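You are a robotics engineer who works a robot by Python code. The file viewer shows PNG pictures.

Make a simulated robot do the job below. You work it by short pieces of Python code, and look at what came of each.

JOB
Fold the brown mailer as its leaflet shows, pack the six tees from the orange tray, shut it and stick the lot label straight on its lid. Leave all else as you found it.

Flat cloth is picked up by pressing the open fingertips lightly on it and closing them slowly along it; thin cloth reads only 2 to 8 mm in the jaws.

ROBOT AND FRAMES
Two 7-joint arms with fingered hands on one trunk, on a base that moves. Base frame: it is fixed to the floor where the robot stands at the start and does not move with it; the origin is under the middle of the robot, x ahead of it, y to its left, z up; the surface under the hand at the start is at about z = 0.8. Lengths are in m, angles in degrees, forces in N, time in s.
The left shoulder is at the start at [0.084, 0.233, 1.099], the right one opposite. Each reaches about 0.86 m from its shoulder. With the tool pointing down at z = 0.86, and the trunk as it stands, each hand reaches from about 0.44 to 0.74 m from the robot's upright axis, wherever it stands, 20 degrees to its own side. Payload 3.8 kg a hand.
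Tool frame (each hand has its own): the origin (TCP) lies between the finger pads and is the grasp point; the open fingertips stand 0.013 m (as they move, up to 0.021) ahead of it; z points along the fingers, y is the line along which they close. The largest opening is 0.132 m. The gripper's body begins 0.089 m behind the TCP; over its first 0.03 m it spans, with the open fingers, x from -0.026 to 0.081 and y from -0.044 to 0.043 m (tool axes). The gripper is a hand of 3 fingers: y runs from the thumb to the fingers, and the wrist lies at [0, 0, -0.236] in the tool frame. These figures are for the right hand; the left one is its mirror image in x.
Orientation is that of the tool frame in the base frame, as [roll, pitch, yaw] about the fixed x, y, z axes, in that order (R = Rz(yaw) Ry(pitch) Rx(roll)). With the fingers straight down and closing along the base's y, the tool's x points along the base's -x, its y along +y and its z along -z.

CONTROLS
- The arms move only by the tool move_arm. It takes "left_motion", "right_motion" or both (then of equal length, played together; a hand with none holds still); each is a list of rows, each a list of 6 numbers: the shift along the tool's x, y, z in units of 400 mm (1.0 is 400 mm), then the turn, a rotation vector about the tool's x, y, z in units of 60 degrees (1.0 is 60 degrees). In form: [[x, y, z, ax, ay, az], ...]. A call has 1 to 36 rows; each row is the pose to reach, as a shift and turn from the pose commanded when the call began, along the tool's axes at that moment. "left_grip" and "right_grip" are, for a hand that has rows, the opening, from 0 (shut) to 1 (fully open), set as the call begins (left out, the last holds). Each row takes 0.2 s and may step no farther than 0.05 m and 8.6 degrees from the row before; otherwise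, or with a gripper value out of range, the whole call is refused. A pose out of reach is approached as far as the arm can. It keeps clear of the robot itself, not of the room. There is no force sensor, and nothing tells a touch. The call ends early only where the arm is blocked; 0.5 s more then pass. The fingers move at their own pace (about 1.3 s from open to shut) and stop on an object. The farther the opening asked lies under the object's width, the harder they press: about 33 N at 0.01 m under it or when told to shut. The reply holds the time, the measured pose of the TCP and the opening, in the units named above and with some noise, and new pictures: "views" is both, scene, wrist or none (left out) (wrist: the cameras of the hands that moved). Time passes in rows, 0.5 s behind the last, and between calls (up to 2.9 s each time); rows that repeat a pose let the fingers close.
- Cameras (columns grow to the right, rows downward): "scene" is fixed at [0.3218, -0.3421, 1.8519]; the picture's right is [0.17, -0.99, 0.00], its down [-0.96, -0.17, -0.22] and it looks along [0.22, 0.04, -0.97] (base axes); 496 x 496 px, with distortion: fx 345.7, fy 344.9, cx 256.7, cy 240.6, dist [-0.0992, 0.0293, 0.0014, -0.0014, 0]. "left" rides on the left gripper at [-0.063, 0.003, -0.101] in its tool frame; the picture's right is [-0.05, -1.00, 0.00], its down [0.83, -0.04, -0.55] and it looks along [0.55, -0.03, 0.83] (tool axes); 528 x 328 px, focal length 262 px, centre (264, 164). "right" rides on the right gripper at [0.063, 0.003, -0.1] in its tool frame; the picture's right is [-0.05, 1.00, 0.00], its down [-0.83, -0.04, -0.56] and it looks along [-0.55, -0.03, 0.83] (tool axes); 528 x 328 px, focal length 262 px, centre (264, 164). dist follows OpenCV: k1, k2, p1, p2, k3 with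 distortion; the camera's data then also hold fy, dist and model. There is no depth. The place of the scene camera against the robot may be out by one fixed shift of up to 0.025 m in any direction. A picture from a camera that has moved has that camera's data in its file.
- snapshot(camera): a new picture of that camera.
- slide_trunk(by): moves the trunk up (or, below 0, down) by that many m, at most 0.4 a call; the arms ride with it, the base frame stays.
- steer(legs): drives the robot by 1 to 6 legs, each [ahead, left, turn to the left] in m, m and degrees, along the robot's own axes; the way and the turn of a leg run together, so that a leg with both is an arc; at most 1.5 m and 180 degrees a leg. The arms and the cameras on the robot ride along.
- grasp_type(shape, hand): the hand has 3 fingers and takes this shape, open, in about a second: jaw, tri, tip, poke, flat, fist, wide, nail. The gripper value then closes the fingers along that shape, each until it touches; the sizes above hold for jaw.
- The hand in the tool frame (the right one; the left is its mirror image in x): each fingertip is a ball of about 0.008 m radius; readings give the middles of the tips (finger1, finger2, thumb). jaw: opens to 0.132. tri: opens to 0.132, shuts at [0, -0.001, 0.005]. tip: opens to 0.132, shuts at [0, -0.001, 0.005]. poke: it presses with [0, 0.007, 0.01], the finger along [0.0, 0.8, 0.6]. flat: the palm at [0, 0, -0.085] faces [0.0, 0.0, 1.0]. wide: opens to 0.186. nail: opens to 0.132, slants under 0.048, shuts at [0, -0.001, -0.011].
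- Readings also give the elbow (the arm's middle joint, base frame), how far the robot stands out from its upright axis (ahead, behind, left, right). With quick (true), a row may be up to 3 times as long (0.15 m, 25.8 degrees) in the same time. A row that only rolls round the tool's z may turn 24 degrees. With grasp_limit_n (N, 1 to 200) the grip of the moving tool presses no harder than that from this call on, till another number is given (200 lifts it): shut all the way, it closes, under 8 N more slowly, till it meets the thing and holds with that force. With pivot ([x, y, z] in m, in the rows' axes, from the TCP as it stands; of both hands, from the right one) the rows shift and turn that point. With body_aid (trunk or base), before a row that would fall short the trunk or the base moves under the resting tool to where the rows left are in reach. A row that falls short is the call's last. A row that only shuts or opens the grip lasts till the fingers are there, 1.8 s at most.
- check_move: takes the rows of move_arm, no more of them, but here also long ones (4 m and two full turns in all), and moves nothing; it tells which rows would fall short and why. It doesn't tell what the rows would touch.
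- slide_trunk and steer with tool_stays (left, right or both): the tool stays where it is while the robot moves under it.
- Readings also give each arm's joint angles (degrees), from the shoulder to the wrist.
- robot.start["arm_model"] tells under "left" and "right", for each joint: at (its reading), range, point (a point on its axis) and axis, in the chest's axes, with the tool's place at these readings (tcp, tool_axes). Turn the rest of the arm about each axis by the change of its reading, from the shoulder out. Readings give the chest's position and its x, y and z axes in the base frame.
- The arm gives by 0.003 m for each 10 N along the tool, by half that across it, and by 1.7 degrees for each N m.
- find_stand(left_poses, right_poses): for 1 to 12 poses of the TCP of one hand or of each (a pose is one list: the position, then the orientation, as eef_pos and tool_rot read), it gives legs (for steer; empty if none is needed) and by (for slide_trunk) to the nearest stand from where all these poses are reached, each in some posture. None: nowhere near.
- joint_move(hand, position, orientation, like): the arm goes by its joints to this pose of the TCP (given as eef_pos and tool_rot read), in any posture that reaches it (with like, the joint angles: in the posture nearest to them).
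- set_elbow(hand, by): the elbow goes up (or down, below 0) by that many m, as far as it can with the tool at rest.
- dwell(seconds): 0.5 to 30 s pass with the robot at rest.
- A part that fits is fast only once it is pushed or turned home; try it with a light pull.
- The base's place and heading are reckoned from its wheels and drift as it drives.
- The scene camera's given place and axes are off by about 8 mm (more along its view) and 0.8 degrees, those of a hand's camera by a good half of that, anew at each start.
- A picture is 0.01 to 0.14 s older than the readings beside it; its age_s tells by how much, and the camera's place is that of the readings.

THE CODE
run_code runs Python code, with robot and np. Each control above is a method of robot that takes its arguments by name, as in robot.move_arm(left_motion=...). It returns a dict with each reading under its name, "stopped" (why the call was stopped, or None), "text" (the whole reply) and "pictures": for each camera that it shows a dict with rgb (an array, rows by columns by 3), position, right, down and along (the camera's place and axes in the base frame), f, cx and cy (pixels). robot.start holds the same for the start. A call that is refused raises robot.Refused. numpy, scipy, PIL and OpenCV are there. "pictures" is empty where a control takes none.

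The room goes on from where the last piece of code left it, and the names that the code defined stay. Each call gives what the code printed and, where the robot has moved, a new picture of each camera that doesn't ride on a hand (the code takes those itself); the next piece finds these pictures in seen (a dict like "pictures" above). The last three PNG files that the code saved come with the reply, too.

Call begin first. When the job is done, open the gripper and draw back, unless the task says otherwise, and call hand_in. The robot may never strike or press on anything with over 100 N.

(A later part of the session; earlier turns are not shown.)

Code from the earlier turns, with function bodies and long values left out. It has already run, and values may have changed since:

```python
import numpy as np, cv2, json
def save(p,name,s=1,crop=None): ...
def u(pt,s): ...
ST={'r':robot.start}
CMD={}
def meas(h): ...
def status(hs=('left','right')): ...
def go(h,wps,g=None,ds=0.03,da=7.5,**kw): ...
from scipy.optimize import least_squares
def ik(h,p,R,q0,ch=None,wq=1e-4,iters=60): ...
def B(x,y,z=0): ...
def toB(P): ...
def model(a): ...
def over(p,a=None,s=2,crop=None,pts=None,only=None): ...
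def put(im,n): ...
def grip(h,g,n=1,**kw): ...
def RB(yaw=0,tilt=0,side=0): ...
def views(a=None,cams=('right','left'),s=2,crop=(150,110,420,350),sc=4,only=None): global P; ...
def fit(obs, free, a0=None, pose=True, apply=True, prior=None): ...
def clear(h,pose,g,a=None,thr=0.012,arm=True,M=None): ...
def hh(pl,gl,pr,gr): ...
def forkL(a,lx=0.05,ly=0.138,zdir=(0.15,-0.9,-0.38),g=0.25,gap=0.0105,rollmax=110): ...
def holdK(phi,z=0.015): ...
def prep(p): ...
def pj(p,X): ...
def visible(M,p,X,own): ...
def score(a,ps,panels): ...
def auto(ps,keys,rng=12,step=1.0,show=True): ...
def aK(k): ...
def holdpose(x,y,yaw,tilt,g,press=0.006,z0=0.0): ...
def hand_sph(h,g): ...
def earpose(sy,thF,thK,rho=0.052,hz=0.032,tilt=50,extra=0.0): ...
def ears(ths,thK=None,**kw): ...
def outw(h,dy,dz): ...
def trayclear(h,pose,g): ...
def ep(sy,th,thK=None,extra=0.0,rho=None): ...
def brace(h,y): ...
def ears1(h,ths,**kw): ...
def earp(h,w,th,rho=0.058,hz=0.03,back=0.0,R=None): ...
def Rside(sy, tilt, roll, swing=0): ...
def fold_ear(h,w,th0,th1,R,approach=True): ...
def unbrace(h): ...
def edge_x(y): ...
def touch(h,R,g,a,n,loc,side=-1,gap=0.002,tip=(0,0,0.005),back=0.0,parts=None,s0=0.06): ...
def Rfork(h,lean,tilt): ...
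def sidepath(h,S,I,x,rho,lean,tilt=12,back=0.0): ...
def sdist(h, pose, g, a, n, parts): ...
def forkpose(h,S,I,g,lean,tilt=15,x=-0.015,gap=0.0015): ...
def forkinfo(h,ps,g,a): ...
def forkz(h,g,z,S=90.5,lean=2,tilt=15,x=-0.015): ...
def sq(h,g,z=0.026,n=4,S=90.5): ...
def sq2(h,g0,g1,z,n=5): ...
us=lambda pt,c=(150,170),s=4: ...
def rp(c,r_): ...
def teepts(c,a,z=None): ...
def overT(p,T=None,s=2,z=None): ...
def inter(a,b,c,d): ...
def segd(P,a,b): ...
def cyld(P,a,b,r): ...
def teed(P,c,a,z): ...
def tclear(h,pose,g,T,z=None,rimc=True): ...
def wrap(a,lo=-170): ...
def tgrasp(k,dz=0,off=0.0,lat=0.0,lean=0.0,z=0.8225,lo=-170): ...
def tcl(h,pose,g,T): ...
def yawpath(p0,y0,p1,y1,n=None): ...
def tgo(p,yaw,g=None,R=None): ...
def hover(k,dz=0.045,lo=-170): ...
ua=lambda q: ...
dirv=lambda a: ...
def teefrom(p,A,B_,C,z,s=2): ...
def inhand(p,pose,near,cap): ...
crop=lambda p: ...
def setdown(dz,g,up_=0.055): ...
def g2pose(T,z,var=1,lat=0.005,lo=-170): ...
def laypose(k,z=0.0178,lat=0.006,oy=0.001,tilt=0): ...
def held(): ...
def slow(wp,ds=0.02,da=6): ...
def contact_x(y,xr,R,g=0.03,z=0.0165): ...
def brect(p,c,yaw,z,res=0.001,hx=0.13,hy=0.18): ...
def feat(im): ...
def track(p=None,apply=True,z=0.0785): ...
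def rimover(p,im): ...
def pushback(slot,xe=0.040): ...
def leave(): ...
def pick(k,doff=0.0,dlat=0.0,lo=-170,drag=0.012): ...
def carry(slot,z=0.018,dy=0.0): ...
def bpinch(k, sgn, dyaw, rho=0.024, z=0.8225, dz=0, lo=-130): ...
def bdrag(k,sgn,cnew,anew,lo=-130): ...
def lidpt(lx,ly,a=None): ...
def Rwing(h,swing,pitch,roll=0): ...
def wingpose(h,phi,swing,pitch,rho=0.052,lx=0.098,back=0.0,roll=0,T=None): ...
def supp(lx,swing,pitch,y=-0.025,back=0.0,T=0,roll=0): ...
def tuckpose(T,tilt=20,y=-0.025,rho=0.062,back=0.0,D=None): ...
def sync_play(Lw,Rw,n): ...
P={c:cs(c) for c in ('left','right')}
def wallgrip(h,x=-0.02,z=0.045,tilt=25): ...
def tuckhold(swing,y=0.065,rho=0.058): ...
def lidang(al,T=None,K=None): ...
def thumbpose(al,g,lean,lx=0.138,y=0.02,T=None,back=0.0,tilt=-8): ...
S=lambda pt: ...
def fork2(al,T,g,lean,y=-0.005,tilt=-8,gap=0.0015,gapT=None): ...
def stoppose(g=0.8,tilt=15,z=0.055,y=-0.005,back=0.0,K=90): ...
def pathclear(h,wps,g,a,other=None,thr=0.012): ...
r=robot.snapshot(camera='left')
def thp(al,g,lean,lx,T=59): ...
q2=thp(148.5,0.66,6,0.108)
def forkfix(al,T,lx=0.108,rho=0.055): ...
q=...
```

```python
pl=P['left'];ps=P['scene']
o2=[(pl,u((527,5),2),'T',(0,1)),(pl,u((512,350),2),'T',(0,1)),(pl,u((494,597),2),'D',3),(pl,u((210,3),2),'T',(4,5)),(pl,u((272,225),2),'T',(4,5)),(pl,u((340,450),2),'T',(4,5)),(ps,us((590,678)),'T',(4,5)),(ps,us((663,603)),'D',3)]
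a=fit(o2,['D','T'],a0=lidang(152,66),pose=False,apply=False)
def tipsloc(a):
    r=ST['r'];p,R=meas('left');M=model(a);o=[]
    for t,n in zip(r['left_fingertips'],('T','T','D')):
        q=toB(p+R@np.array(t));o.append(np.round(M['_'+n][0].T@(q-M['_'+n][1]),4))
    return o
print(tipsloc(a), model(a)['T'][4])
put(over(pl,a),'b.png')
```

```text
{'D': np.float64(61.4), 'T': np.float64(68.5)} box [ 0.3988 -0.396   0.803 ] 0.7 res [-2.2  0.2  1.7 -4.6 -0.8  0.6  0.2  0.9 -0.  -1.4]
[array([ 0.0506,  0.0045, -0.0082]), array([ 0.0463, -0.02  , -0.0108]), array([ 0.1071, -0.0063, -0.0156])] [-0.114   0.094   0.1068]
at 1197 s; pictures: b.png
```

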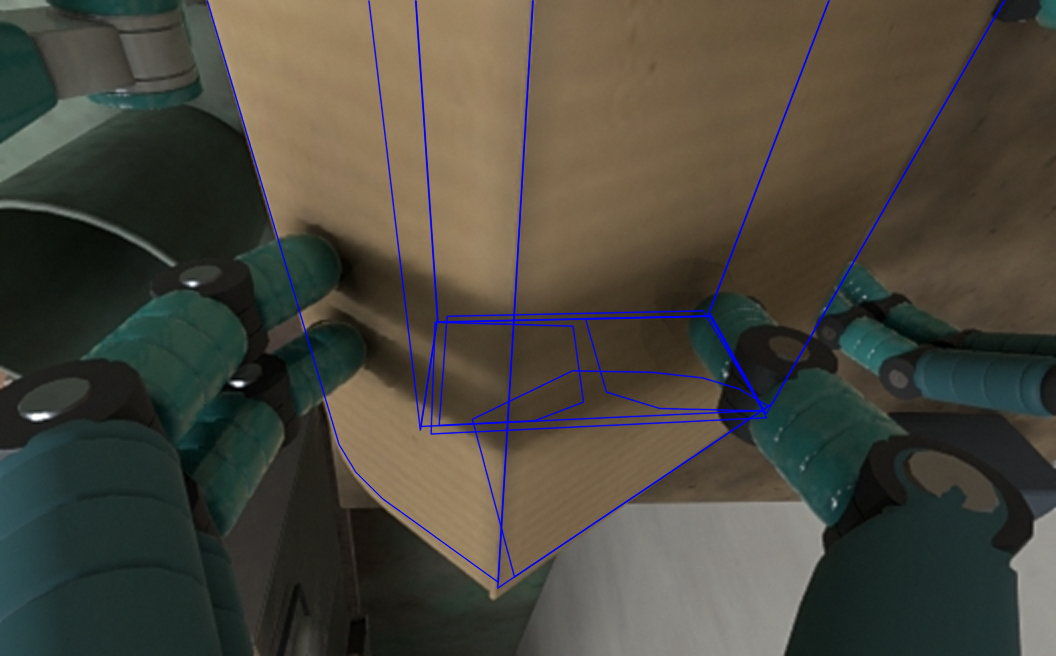

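```python
G=0.596
def forkg(al,T,rho,g=None,gap=0.003,gapT=0.0005):
    g=G if g is None else g
    def rs(x): return [(fork2(al,T,g,x[0],y=-0.008,gap=gap,gapT=gapT)[2]-rho)*1000]
    lean=least_squares(rs,[-5.0]).x[0];f=fork2(al,T,g,lean,y=-0.008,gap=gap,gapT=gapT)
    return f[0],lean,f[3],f[4]
seq=[(150.5,74,0.048),(149.5,80,0.047),(149,86,0.0462),(148.5,92,0.0455),(148.5,98,0.0448),(148.5,103,0.044)]
for s in seq:
    q,lean,lt,tip=forkg(*s);print(s,round(lean,1),round(lt,3),np.round(tip,4),np.round(toB(q[0]),4),clear('left',q,G,lidang(s[0],s[1]),0.008),hh(q,G,CMD['right'],0.8))
print(toB(CMD['left'][0]))
if min(hh(forkg(*s)[0],G,CMD['right'],0.8)[0] for s in seq)>15:
    go('left',[forkg(*s)[0] for s in seq[:4]],ds=0.003,da=1.5)
    views(lidang(148.5,92),crop=(150,170,420,390))
```

```text
(150.5, 74, 0.048) -4.6 0.102 [-0.1088  0.094   0.1044] [-0.0504 -0.008   0.1384] {'D': (3, 't3'), 'T': (1, 'f3')} (53, 't1', 'aux')
(149.5, 80, 0.047) -4.4 0.098 [-0.1027  0.094   0.1024] [-0.0458 -0.008   0.1379] {'D': (3, 't3'), 'T': (1, 'f3')} (48, 't1', 'aux')
(149, 86, 0.0462) -4.6 0.094 [-0.0964  0.094   0.0993] [-0.0416 -0.008   0.1362] {'D': (3, 't3'), 'T': (0, 'f3')} (44, 't1', 'aux')
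(148.5, 92, 0.0455) -4.3 0.089 [-0.0897  0.094   0.0966] [-0.0371 -0.008   0.1346] {'D': (3, 't3'), 'T': (1, 'f3')} (40, 't1', 'aux')
(148.5, 98, 0.0448) -4.2 0.084 [-0.0827  0.094   0.0932] [-0.0329 -0.008   0.1321] {'D': (3, 't3'), 'T': (1, 'f3')} (36, 't1', 'aux')
(148.5, 103, 0.044) -3.7 0.08 [-0.0767  0.094   0.0909] [-0.0291 -0.008   0.1302] {'D': (3, 't3'), 'T': (1, 'f3')} (32, 't1', 'aux')
[-0.0541 -0.008   0.1414]
left pos [ 0.3615 -0.4034  0.9387] rpy [-175.8, -8.4, -89.0] err mm [-0.3  1.1  1.1] deg 0.5 w 0.0793 q [149.6, 41.9, -115.5, 110.9, -60.2, 47.9, 82.1] elb [0.2703, -0.1227, 1.321]
at 1199 s; pictures: scene, a.png, b.png, c.png
```

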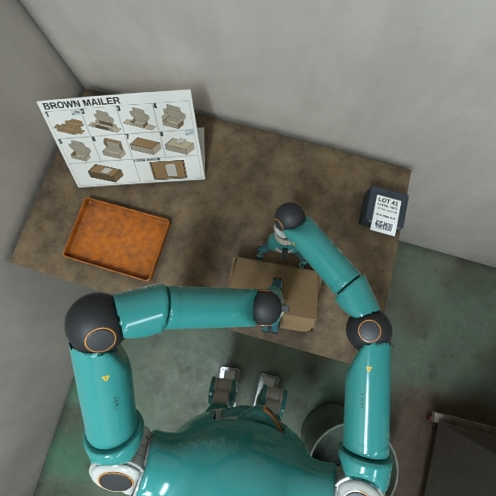

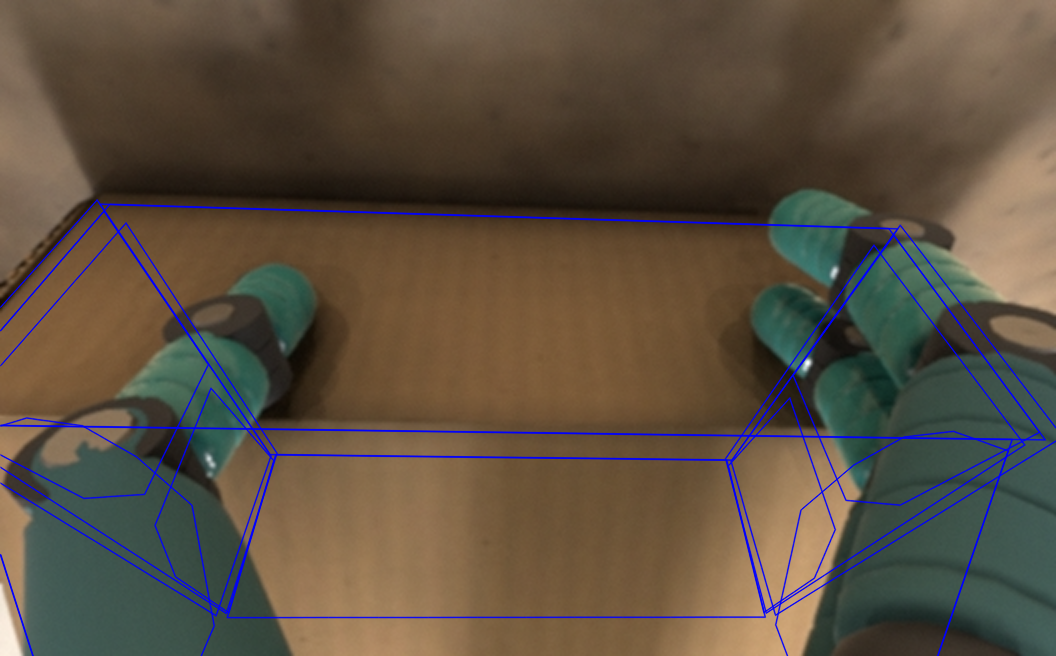

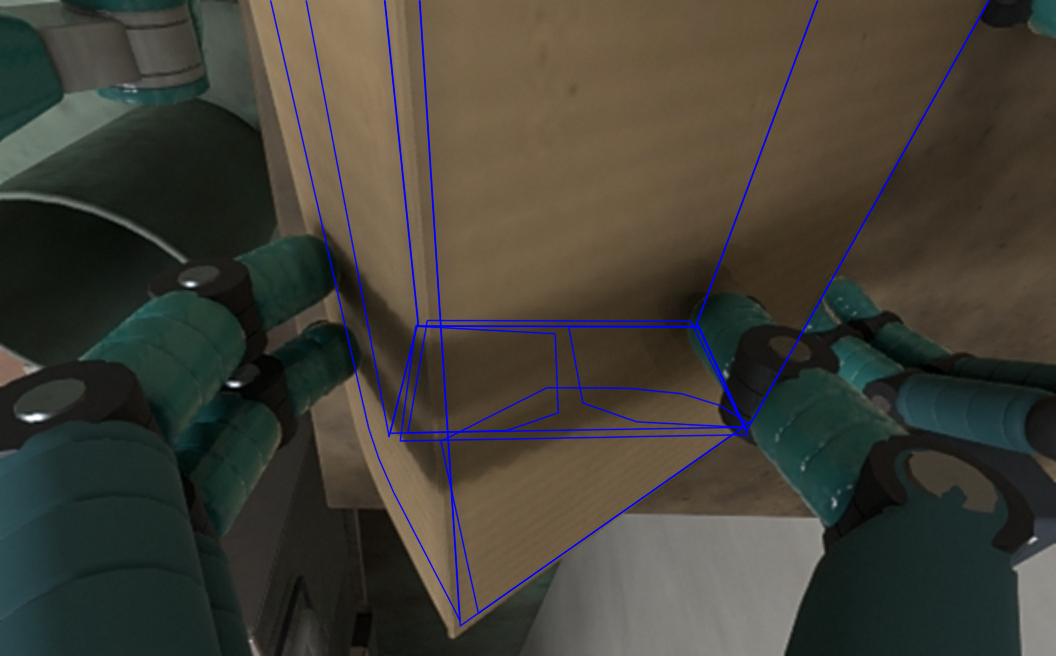

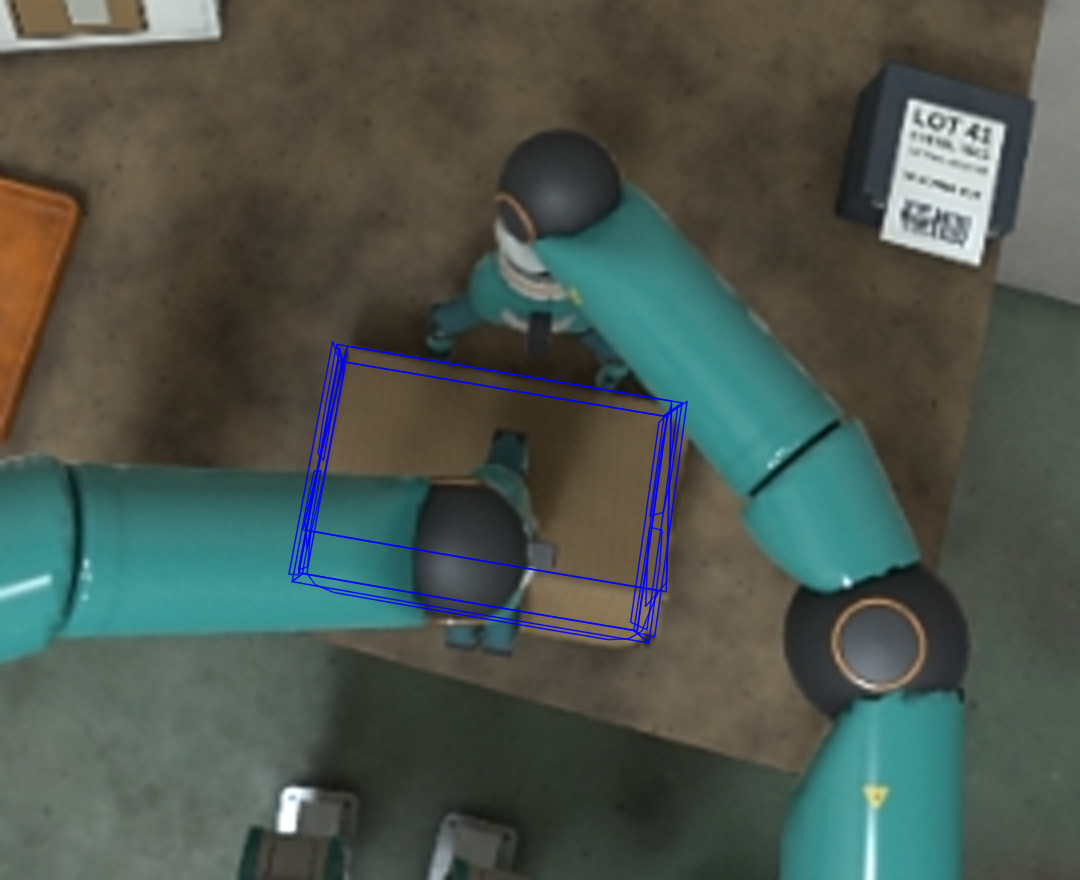

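```python
go('left',[forkg(*s)[0] for s in seq[4:]],ds=0.003,da=1.5)
views(lidang(148.5,103),crop=(150,170,420,390));save(P['left'],'a.png',2);save(P['scene'],'c.png',8,(215,255,335,355))
```

```text
left pos [ 0.3691 -0.4033  0.9347] rpy [-176.5, -8.2, -89.1] err mm [-0.7  1.1  1.5] deg 0.3 w 0.0792 q [148.2, 41.5, -115.2, 108.8, -59.5, 48.9, 80.1] elb [0.2747, -0.1245, 1.3152]
at 1200 s; pictures: scene, b.png, a.png, c.png
```

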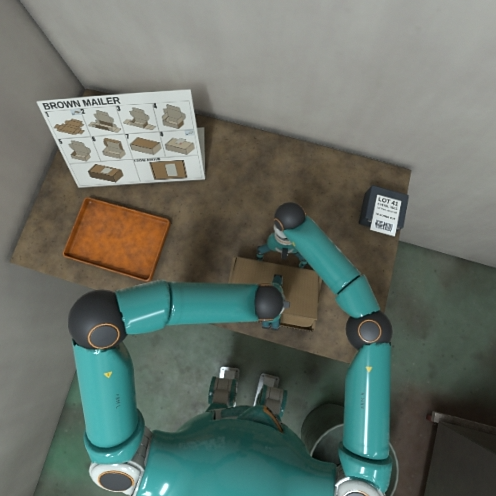

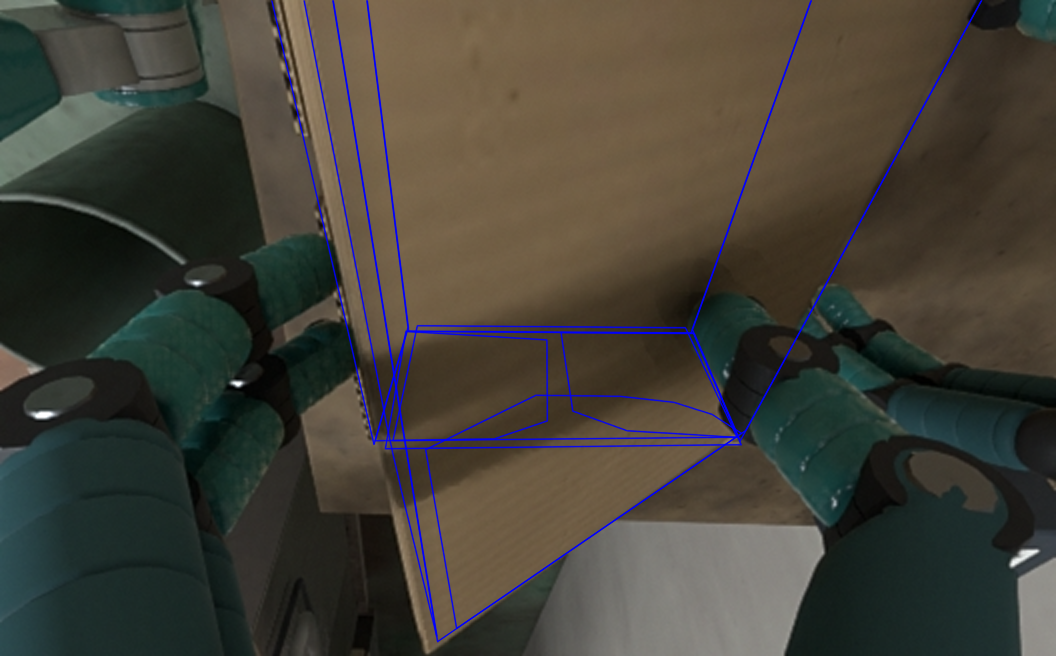

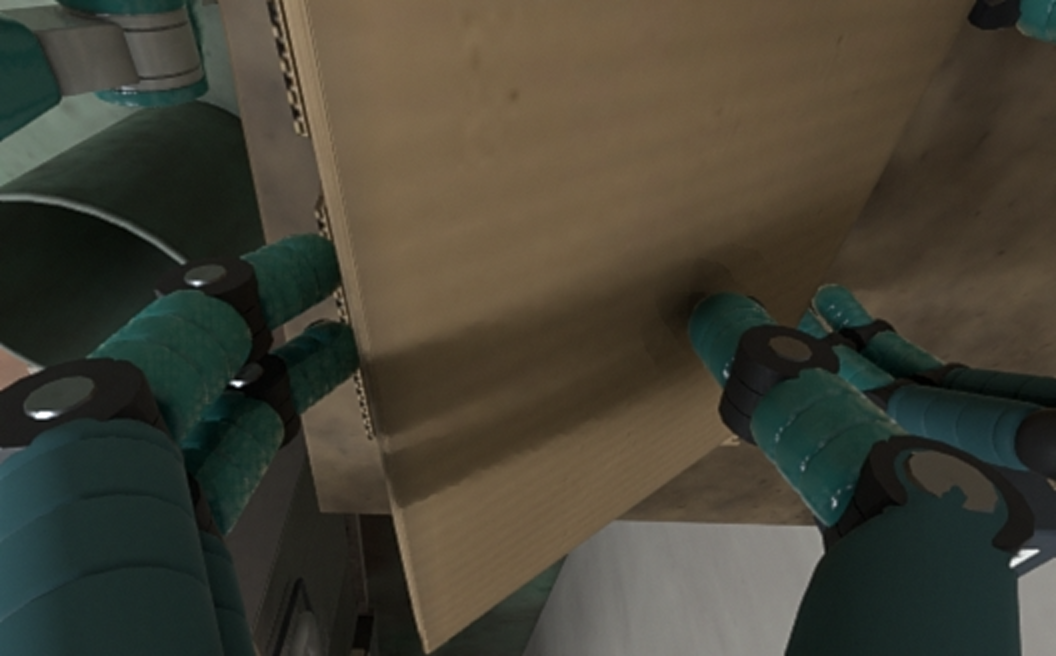

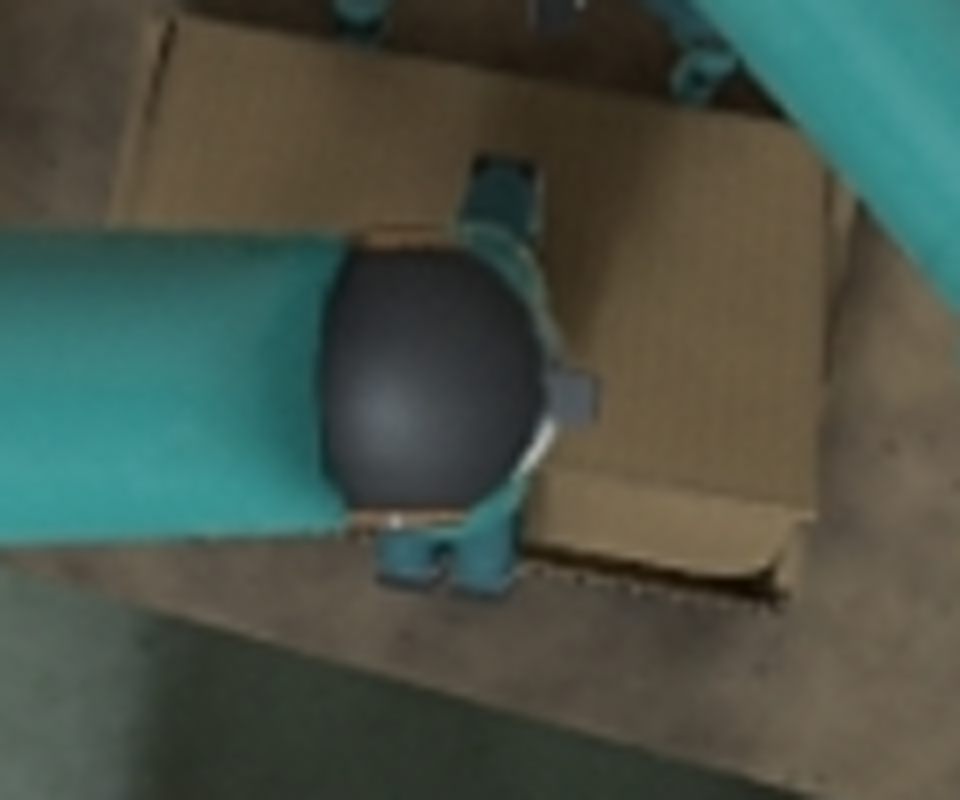

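```python
seq2=[(151,103,0.044),(154,102.5,0.044),(157,101.5,0.044),(159,100.5,0.044)]
for s in seq2:
    q,lean,lt,tip=forkg(*s,gap=0.002);print(s,round(lean,1),round(lt,3),np.round(tip,4),np.round(toB(q[0]),4),clear('left',q,G,lidang(s[0],s[1]),0.012),hh(q,G,CMD['right'],0.8))
go('left',[forkg(*s,gap=0.002)[0] for s in seq2[:3]],ds=0.003,da=1.5)
views(lidang(157,100),crop=(150,170,420,390));save(P['left'],'a.png',2);save(P['scene'],'c.png',8,(215,255,335,355))
```

```text
(151, 103, 0.044) -5.5 0.079 [-0.0771  0.094   0.084 ] [-0.031  -0.008   0.1248] {'D': (2, 't3'), 'T': (0, 'f3')} (37, 't1', 'aux')
(154, 102.5, 0.044) -8.5 0.079 [-0.0778  0.094   0.0758] [-0.0336 -0.008   0.1189] {'D': (2, 't3'), 'T': (1, 'f3')} (43, 't1', 'aux')
(157, 101.5, 0.044) -11.5 0.08 [-0.0787  0.094   0.0677] [-0.0362 -0.008   0.1132] {'D': (2, 't3'), 'T': (1, 'f3')} (50, 't1', 'aux')
(159, 100.5, 0.044) -13.6 0.081 [-0.0795  0.094   0.0624] [-0.0381 -0.008   0.1093] {'F': (7, 'f3'), 'D': (2, 't3'), 'T': (1, 'f3')} (54, 't1', 'aux')
left pos [ 0.3623 -0.4033  0.9171] rpy [-168.9, -8.0, -89.4] err mm [-0.4  1.1  0.9] deg 0.5 w 0.0786 q [151.3, 39.2, -118.6, 116.4, -74.0, 42.3, 96.2] elb [0.2664, -0.1388, 1.3248]
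at 1202 s; pictures: scene, b.png, a.png, c.png
```

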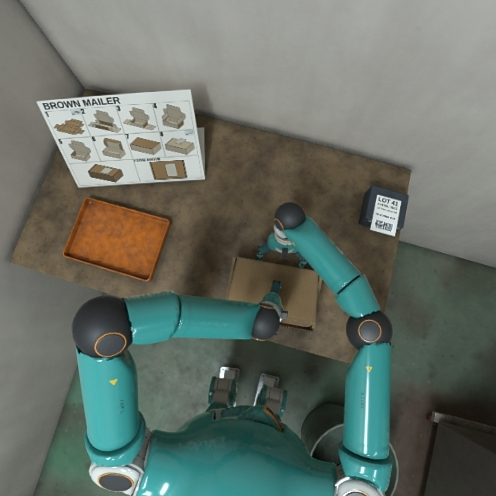

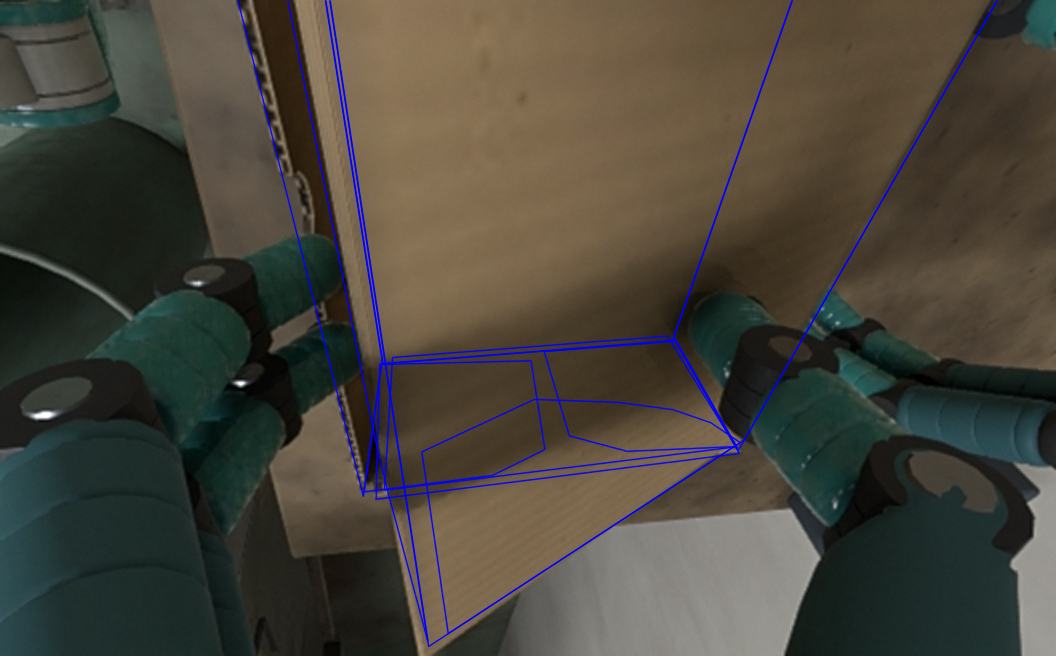

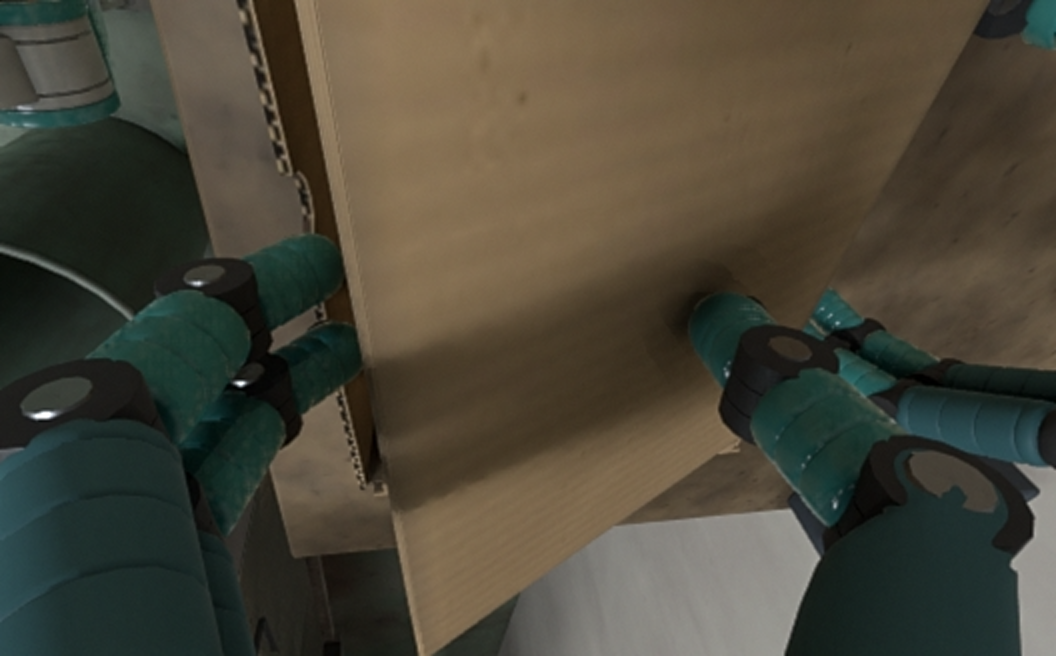

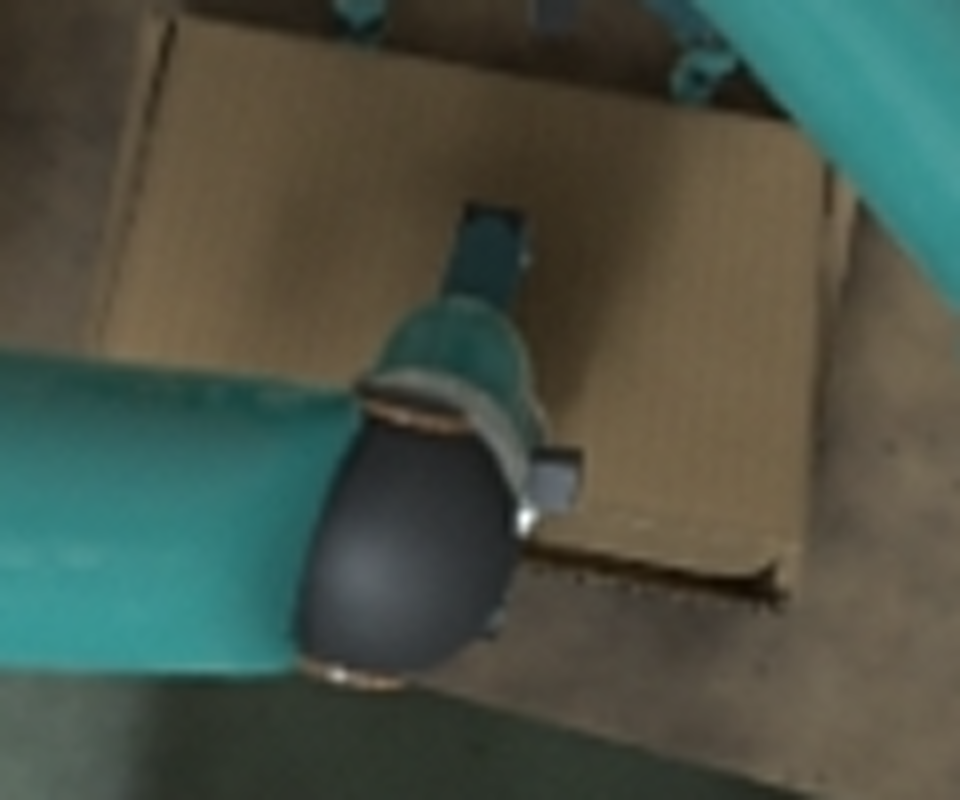

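```python
w=[forkg(*seq2[3],gap=0.002)[0]]+[thp(al,G,lean,0.082,T=92) for al,lean in ((160,-11),(161.5,-8),(163,-5),(165,-3))]
for q,al in zip(w,(159,160,161.5,163,165)): print(clear('left',q,G,lidang(al,93),0.012),hh(q,G,CMD['right'],0.8))
go('left',w,ds=0.003,da=1.5)
views(lidang(164,92),crop=(150,170,420,390));save(P['left'],'a.png',2);save(P['scene'],'c.png',8,(215,255,335,355))
```

```text
{'F': (7, 'f3'), 'D': (2, 't3'), 'T': (-6, 'f3')} (54, 't1', 'aux')
{'F': (9, 'f3'), 'D': (2, 't3'), 'T': (-1, 'f3')} (54, 't1', 'aux')
{'F': (11, 'f3'), 'D': (2, 't3'), 'T': (2, 'f3')} (53, 't1', 'aux')
{'D': (2, 't3'), 'T': (5, 'f3')} (52, 't1', 'aux')
{'D': (2, 't3'), 'T': (7, 'f3')} (53, 't1', 'aux')
left pos [ 0.3592 -0.4029  0.9159] rpy [-176.4, -8.1, -88.9] err mm [4.  1.4 2.6] deg 0.8 w 0.0772 q [144.5, 42.0, -112.2, 111.7, -66.3, 49.4, 86.3] elb [0.2863, -0.1162, 1.2953]
at 1205 s; pictures: scene, b.png, a.png, c.png
```

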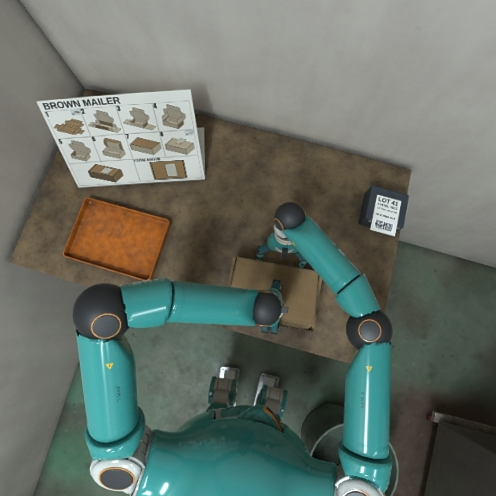

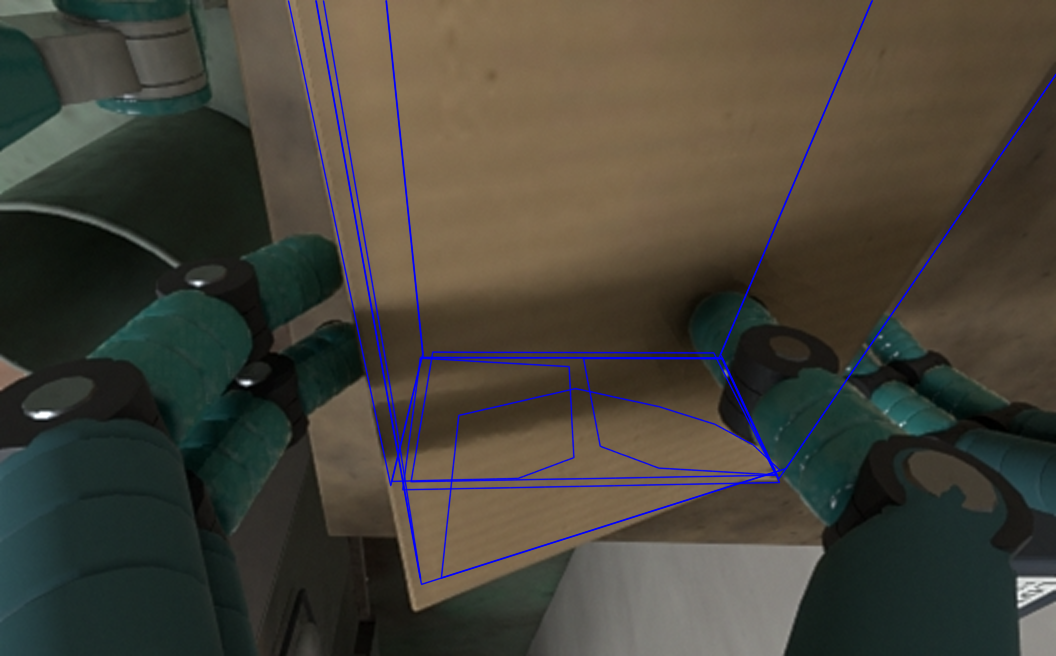

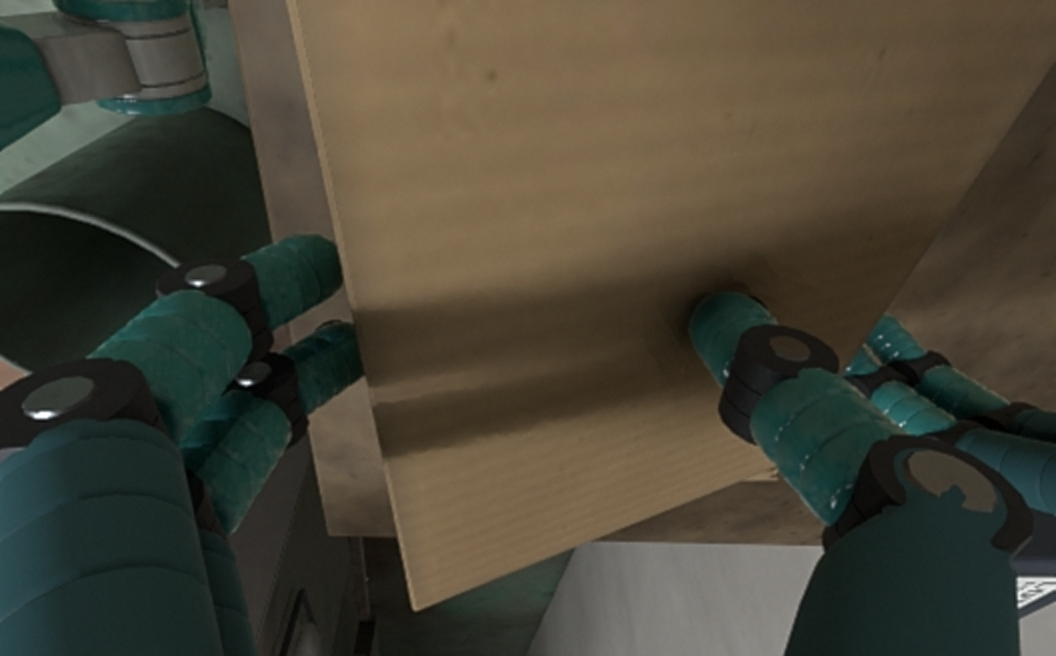

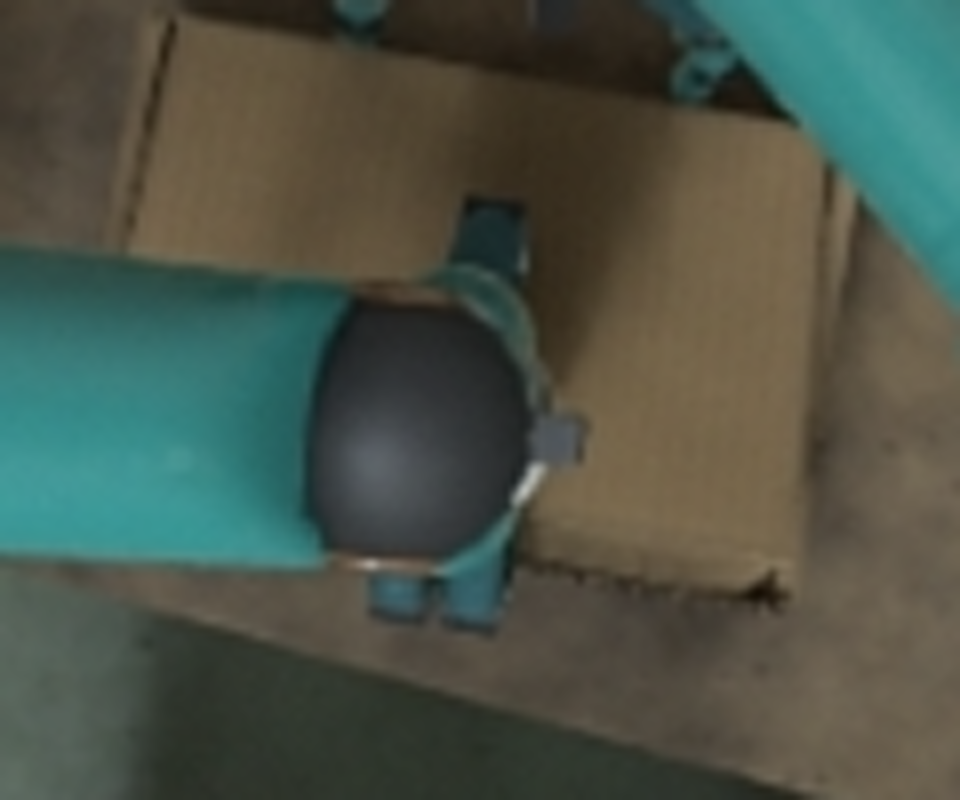

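```python
def presspose(h,al,lx,y,R,g=0.0,back=0.0):
    a=lidang(al,92);return touch(h,R,g,a,'D',(lx,y),gap=0.0015,back=back,s0=0.02)
a=lidang(161,93)
for yaw,tilt,side in [(90,25,0),(90,30,0),(90,-25,0),(120,25,0),(150,0,-25),(180,0,-25),(180,0,25)]:
    R=RB(yaw,tilt,side);q=presspose('right',161,0.135,-0.08,R,0.05)
    print(yaw,tilt,side,np.round(R[:,2],2),hh(CMD['left'],G,q,0.05),clear('right',q,0.05,a,0.01),ik('right',q[0],q[1],ST['r']['right_joint angles']))
```

```text
90 25 0 [-0.01  0.42 -0.91] (33, 'aux', 'aux') {'D': (2, 'f3'), 'T': (7, 'f3')} (array([121.8778,  77.5943, -92.3176, 123.1547, -66.0112,  54.6977,  64.0305]), np.float64(4.051215096698547e-05))
90 30 0 [-0.01  0.5  -0.87] (44, 'aux', 'aux') {'D': (2, 'f3'), 'T': (6, 'f2')} (array([118.4035,  80.3843, -90.5925, 123.5931, -63.5718,  51.1151,  59.5233]), np.float64(1.2030699738621958e-05))
90 -25 0 [ 0.01 -0.42 -0.91] (-52, 'arm', 'arm') {'D': (2, 'f3'), 'T': (7, 'f3')} (array([ 139.3989,   40.6905, -104.7006,  106.0728,  -67.8012,   89.6434,   83.7077]), np.float64(1.663706484451726e-05))
120 25 0 [-0.22  0.36 -0.91] (32, 'aux', 'aux') {'D': (2, 'f3')} (array([116.9796,  70.8619, -86.9078, 111.3766, -55.7322,  68.0401,  28.0312]), np.float64(7.824518851379318e-05))
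150 0 -25 [ 0.21  0.37 -0.91] (25, 'aux', 't1') {'D': (2, 'f3'), 'T': (2, 'f2'), 'Dr': (9, 'f2')} (array([119.5291,  78.8799, -87.1701, 133.6229, -87.2483,  55.208 ,  22.1209]), np.float64(1.414224253755465e-05))
180 0 -25 [-0.01  0.42 -0.91] (25, 'aux', 't1') {'D': (2, 'f3'), 'T': (8, 'f3'), 'Dr': (8, 'f2')} (array([111.7372,  77.2214, -79.7368, 123.1683, -69.6317,  60.1613, -23.2777]), np.float64(0.00012424271304403207))
180 0 25 [ 0.01 -0.42 -0.91] (-55, 'arm', 'arm') {'D': (2, 't3'), 'T': (7, 'f3')} (array([132.5449,  41.7788, -96.6791, 106.471 , -72.3061,  95.8603,  -3.5144]), np.float64(1.0515117973421623e-06))
at 1205 s; pictures: none, as the robot has not moved
```

```python
Rp_=RB(120,25);a=lidang(161,93)
s1=stoppose(0.8,15,back=0.025)[0]
w1=[s1,(B(0.135,-0.07,0.12),s1[1]),(B(0.12,-0.17,0.18),RB(160,15))]
c1=pathclear('right',w1,0.8,a,G);print(c1)
if c1[1]>20 and all(v[0]>1 for v in c1[0].values()):
    go('right',w1,ds=0.02)
    grip('right',0.05,1)
    q=presspose('right',161,0.135,-0.08,Rp_,0.05,back=0.012)
    w2=[(B(0.0,-0.15,0.19),Rp_),(q[0]+[0,0,0.025],Rp_),q]
    c2=pathclear('right',w2,0.05,a,G);print(c2)
    if c2[1]>20 and all(v[0]>5 for v in c2[0].values()):
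        go('right',w2,ds=0.02)
views(a,crop=(150,170,420,390))
```

```text
({}, 46)
right pos [ 0.5213 -0.5644  0.9836] rpy [179.9, 14.7, -19.5] err mm [0.4 0.1 0.6] deg 0.4 w 0.103 q [122.6, 51.7, -90.2, 58.8, -60.4, 99.6, -36.7] elb [0.312, -0.7264, 1.1998]
right g 0.05 w 0.0073 [[0.0124, 0.0086, 0.0046], [-0.0118, 0.009, 0.0041], [0.0, -0.0102, 0.0021]]
({}, 39)
right pos [ 0.3632 -0.4796  0.9557] rpy [179.9, 24.7, -59.3] err mm [ 0.2 -1.3  1.6] deg 0.3 w 0.0067 q [119.4, 70.6, -88.6, 110.0, -54.0, 68.6, 27.2] elb [0.2583, -0.816, 1.2084]
at 1213 s; pictures: scene, a.png, b.png, c.png
```

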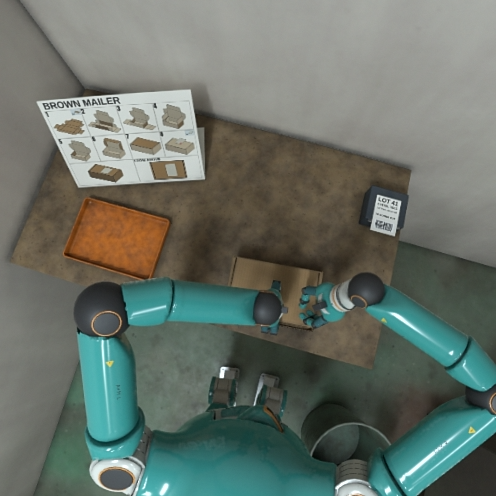

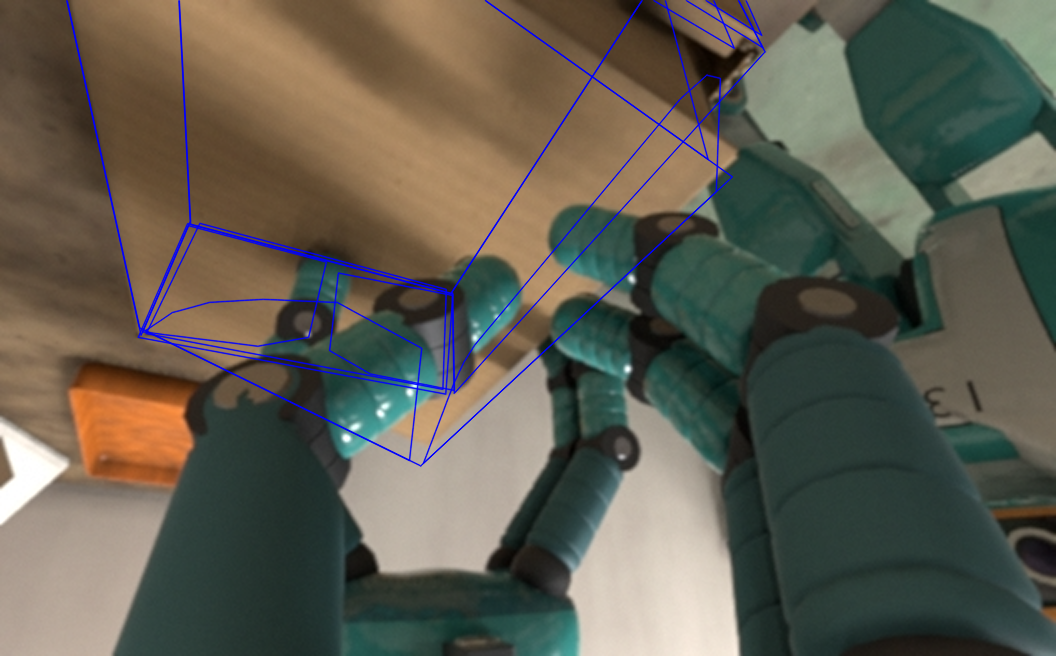

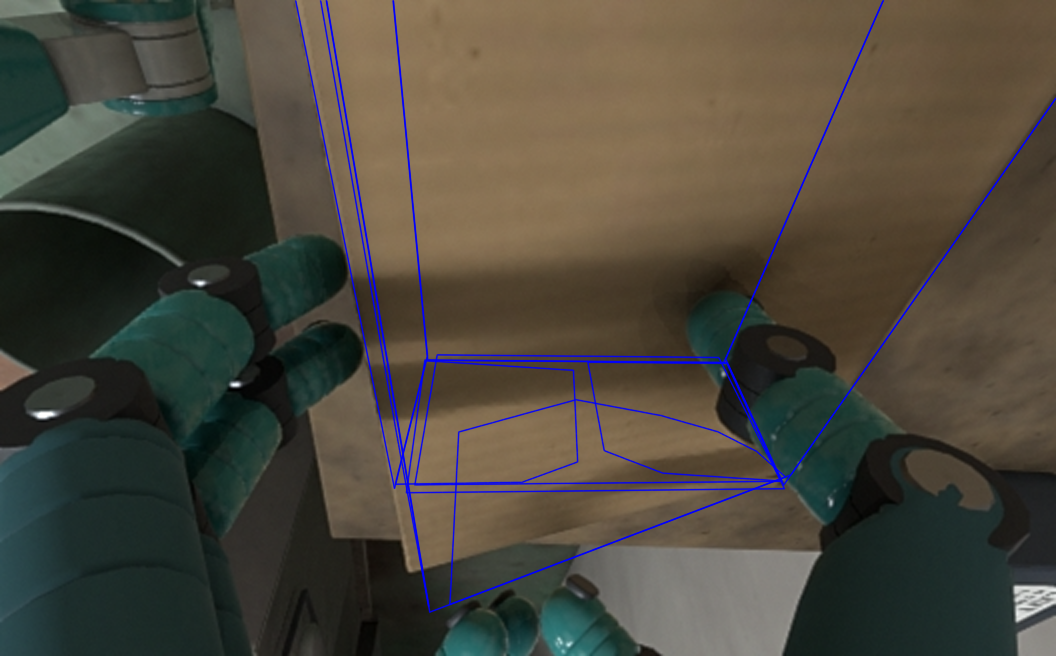

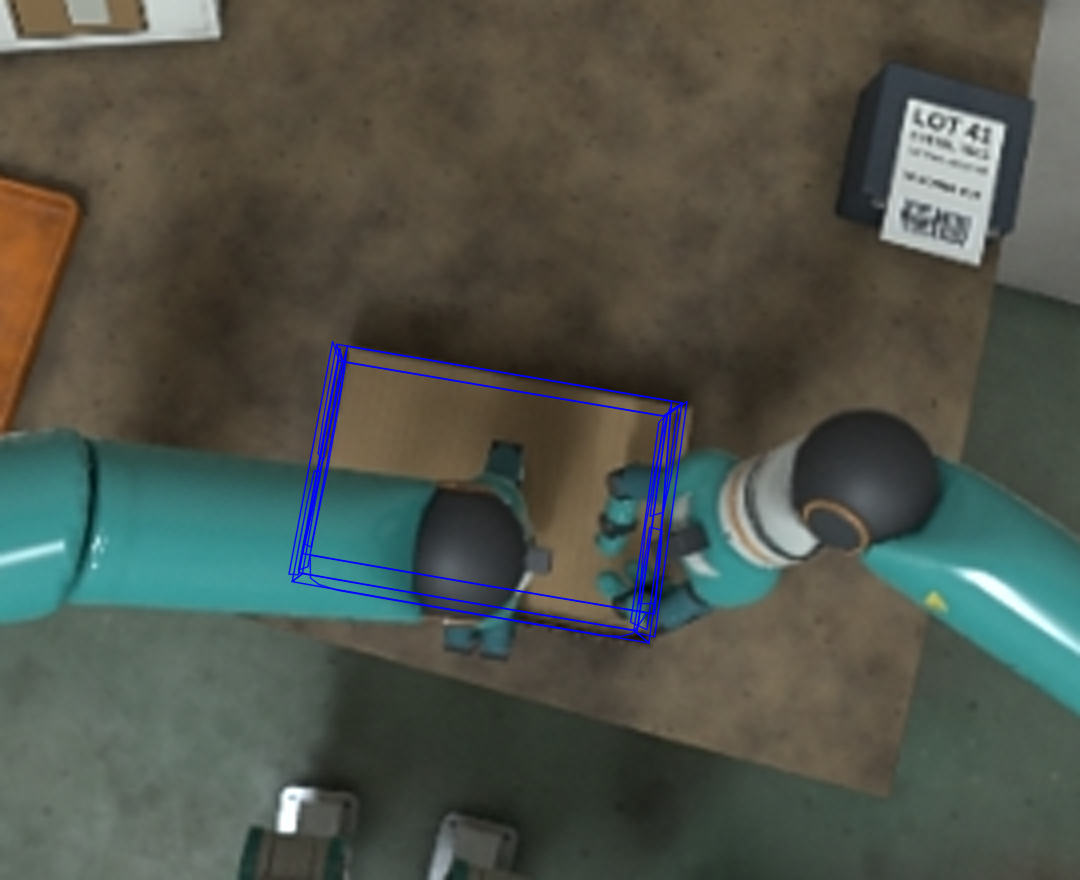

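```python
w=[presspose('right',al,0.135,-0.08,Rp_,0.05) for al in (163,166,169,171,173)]
print([hh(CMD['left'],G,q,0.05) for q in w])
go('right',w,ds=0.003)
views(lidang(173,90),crop=(150,170,420,390))
```

```text
[(30, 'aux', 'aux'), (26, 'aux', 'aux'), (24, 'aux', 'aux'), (23, 'aux', 'aux'), (22, 'aux', 'aux')]
right pos [ 0.3504 -0.4801  0.9164] rpy [180.0, 24.8, -59.4] err mm [ 0.4 -1.7  0.3] deg 0.2 w 0.0068 q [115.8, 70.6, -90.2, 113.6, -58.2, 63.9, 28.4] elb [0.2583, -0.8204, 1.1945]
at 1217 s; pictures: scene, a.png, b.png, c.png
```

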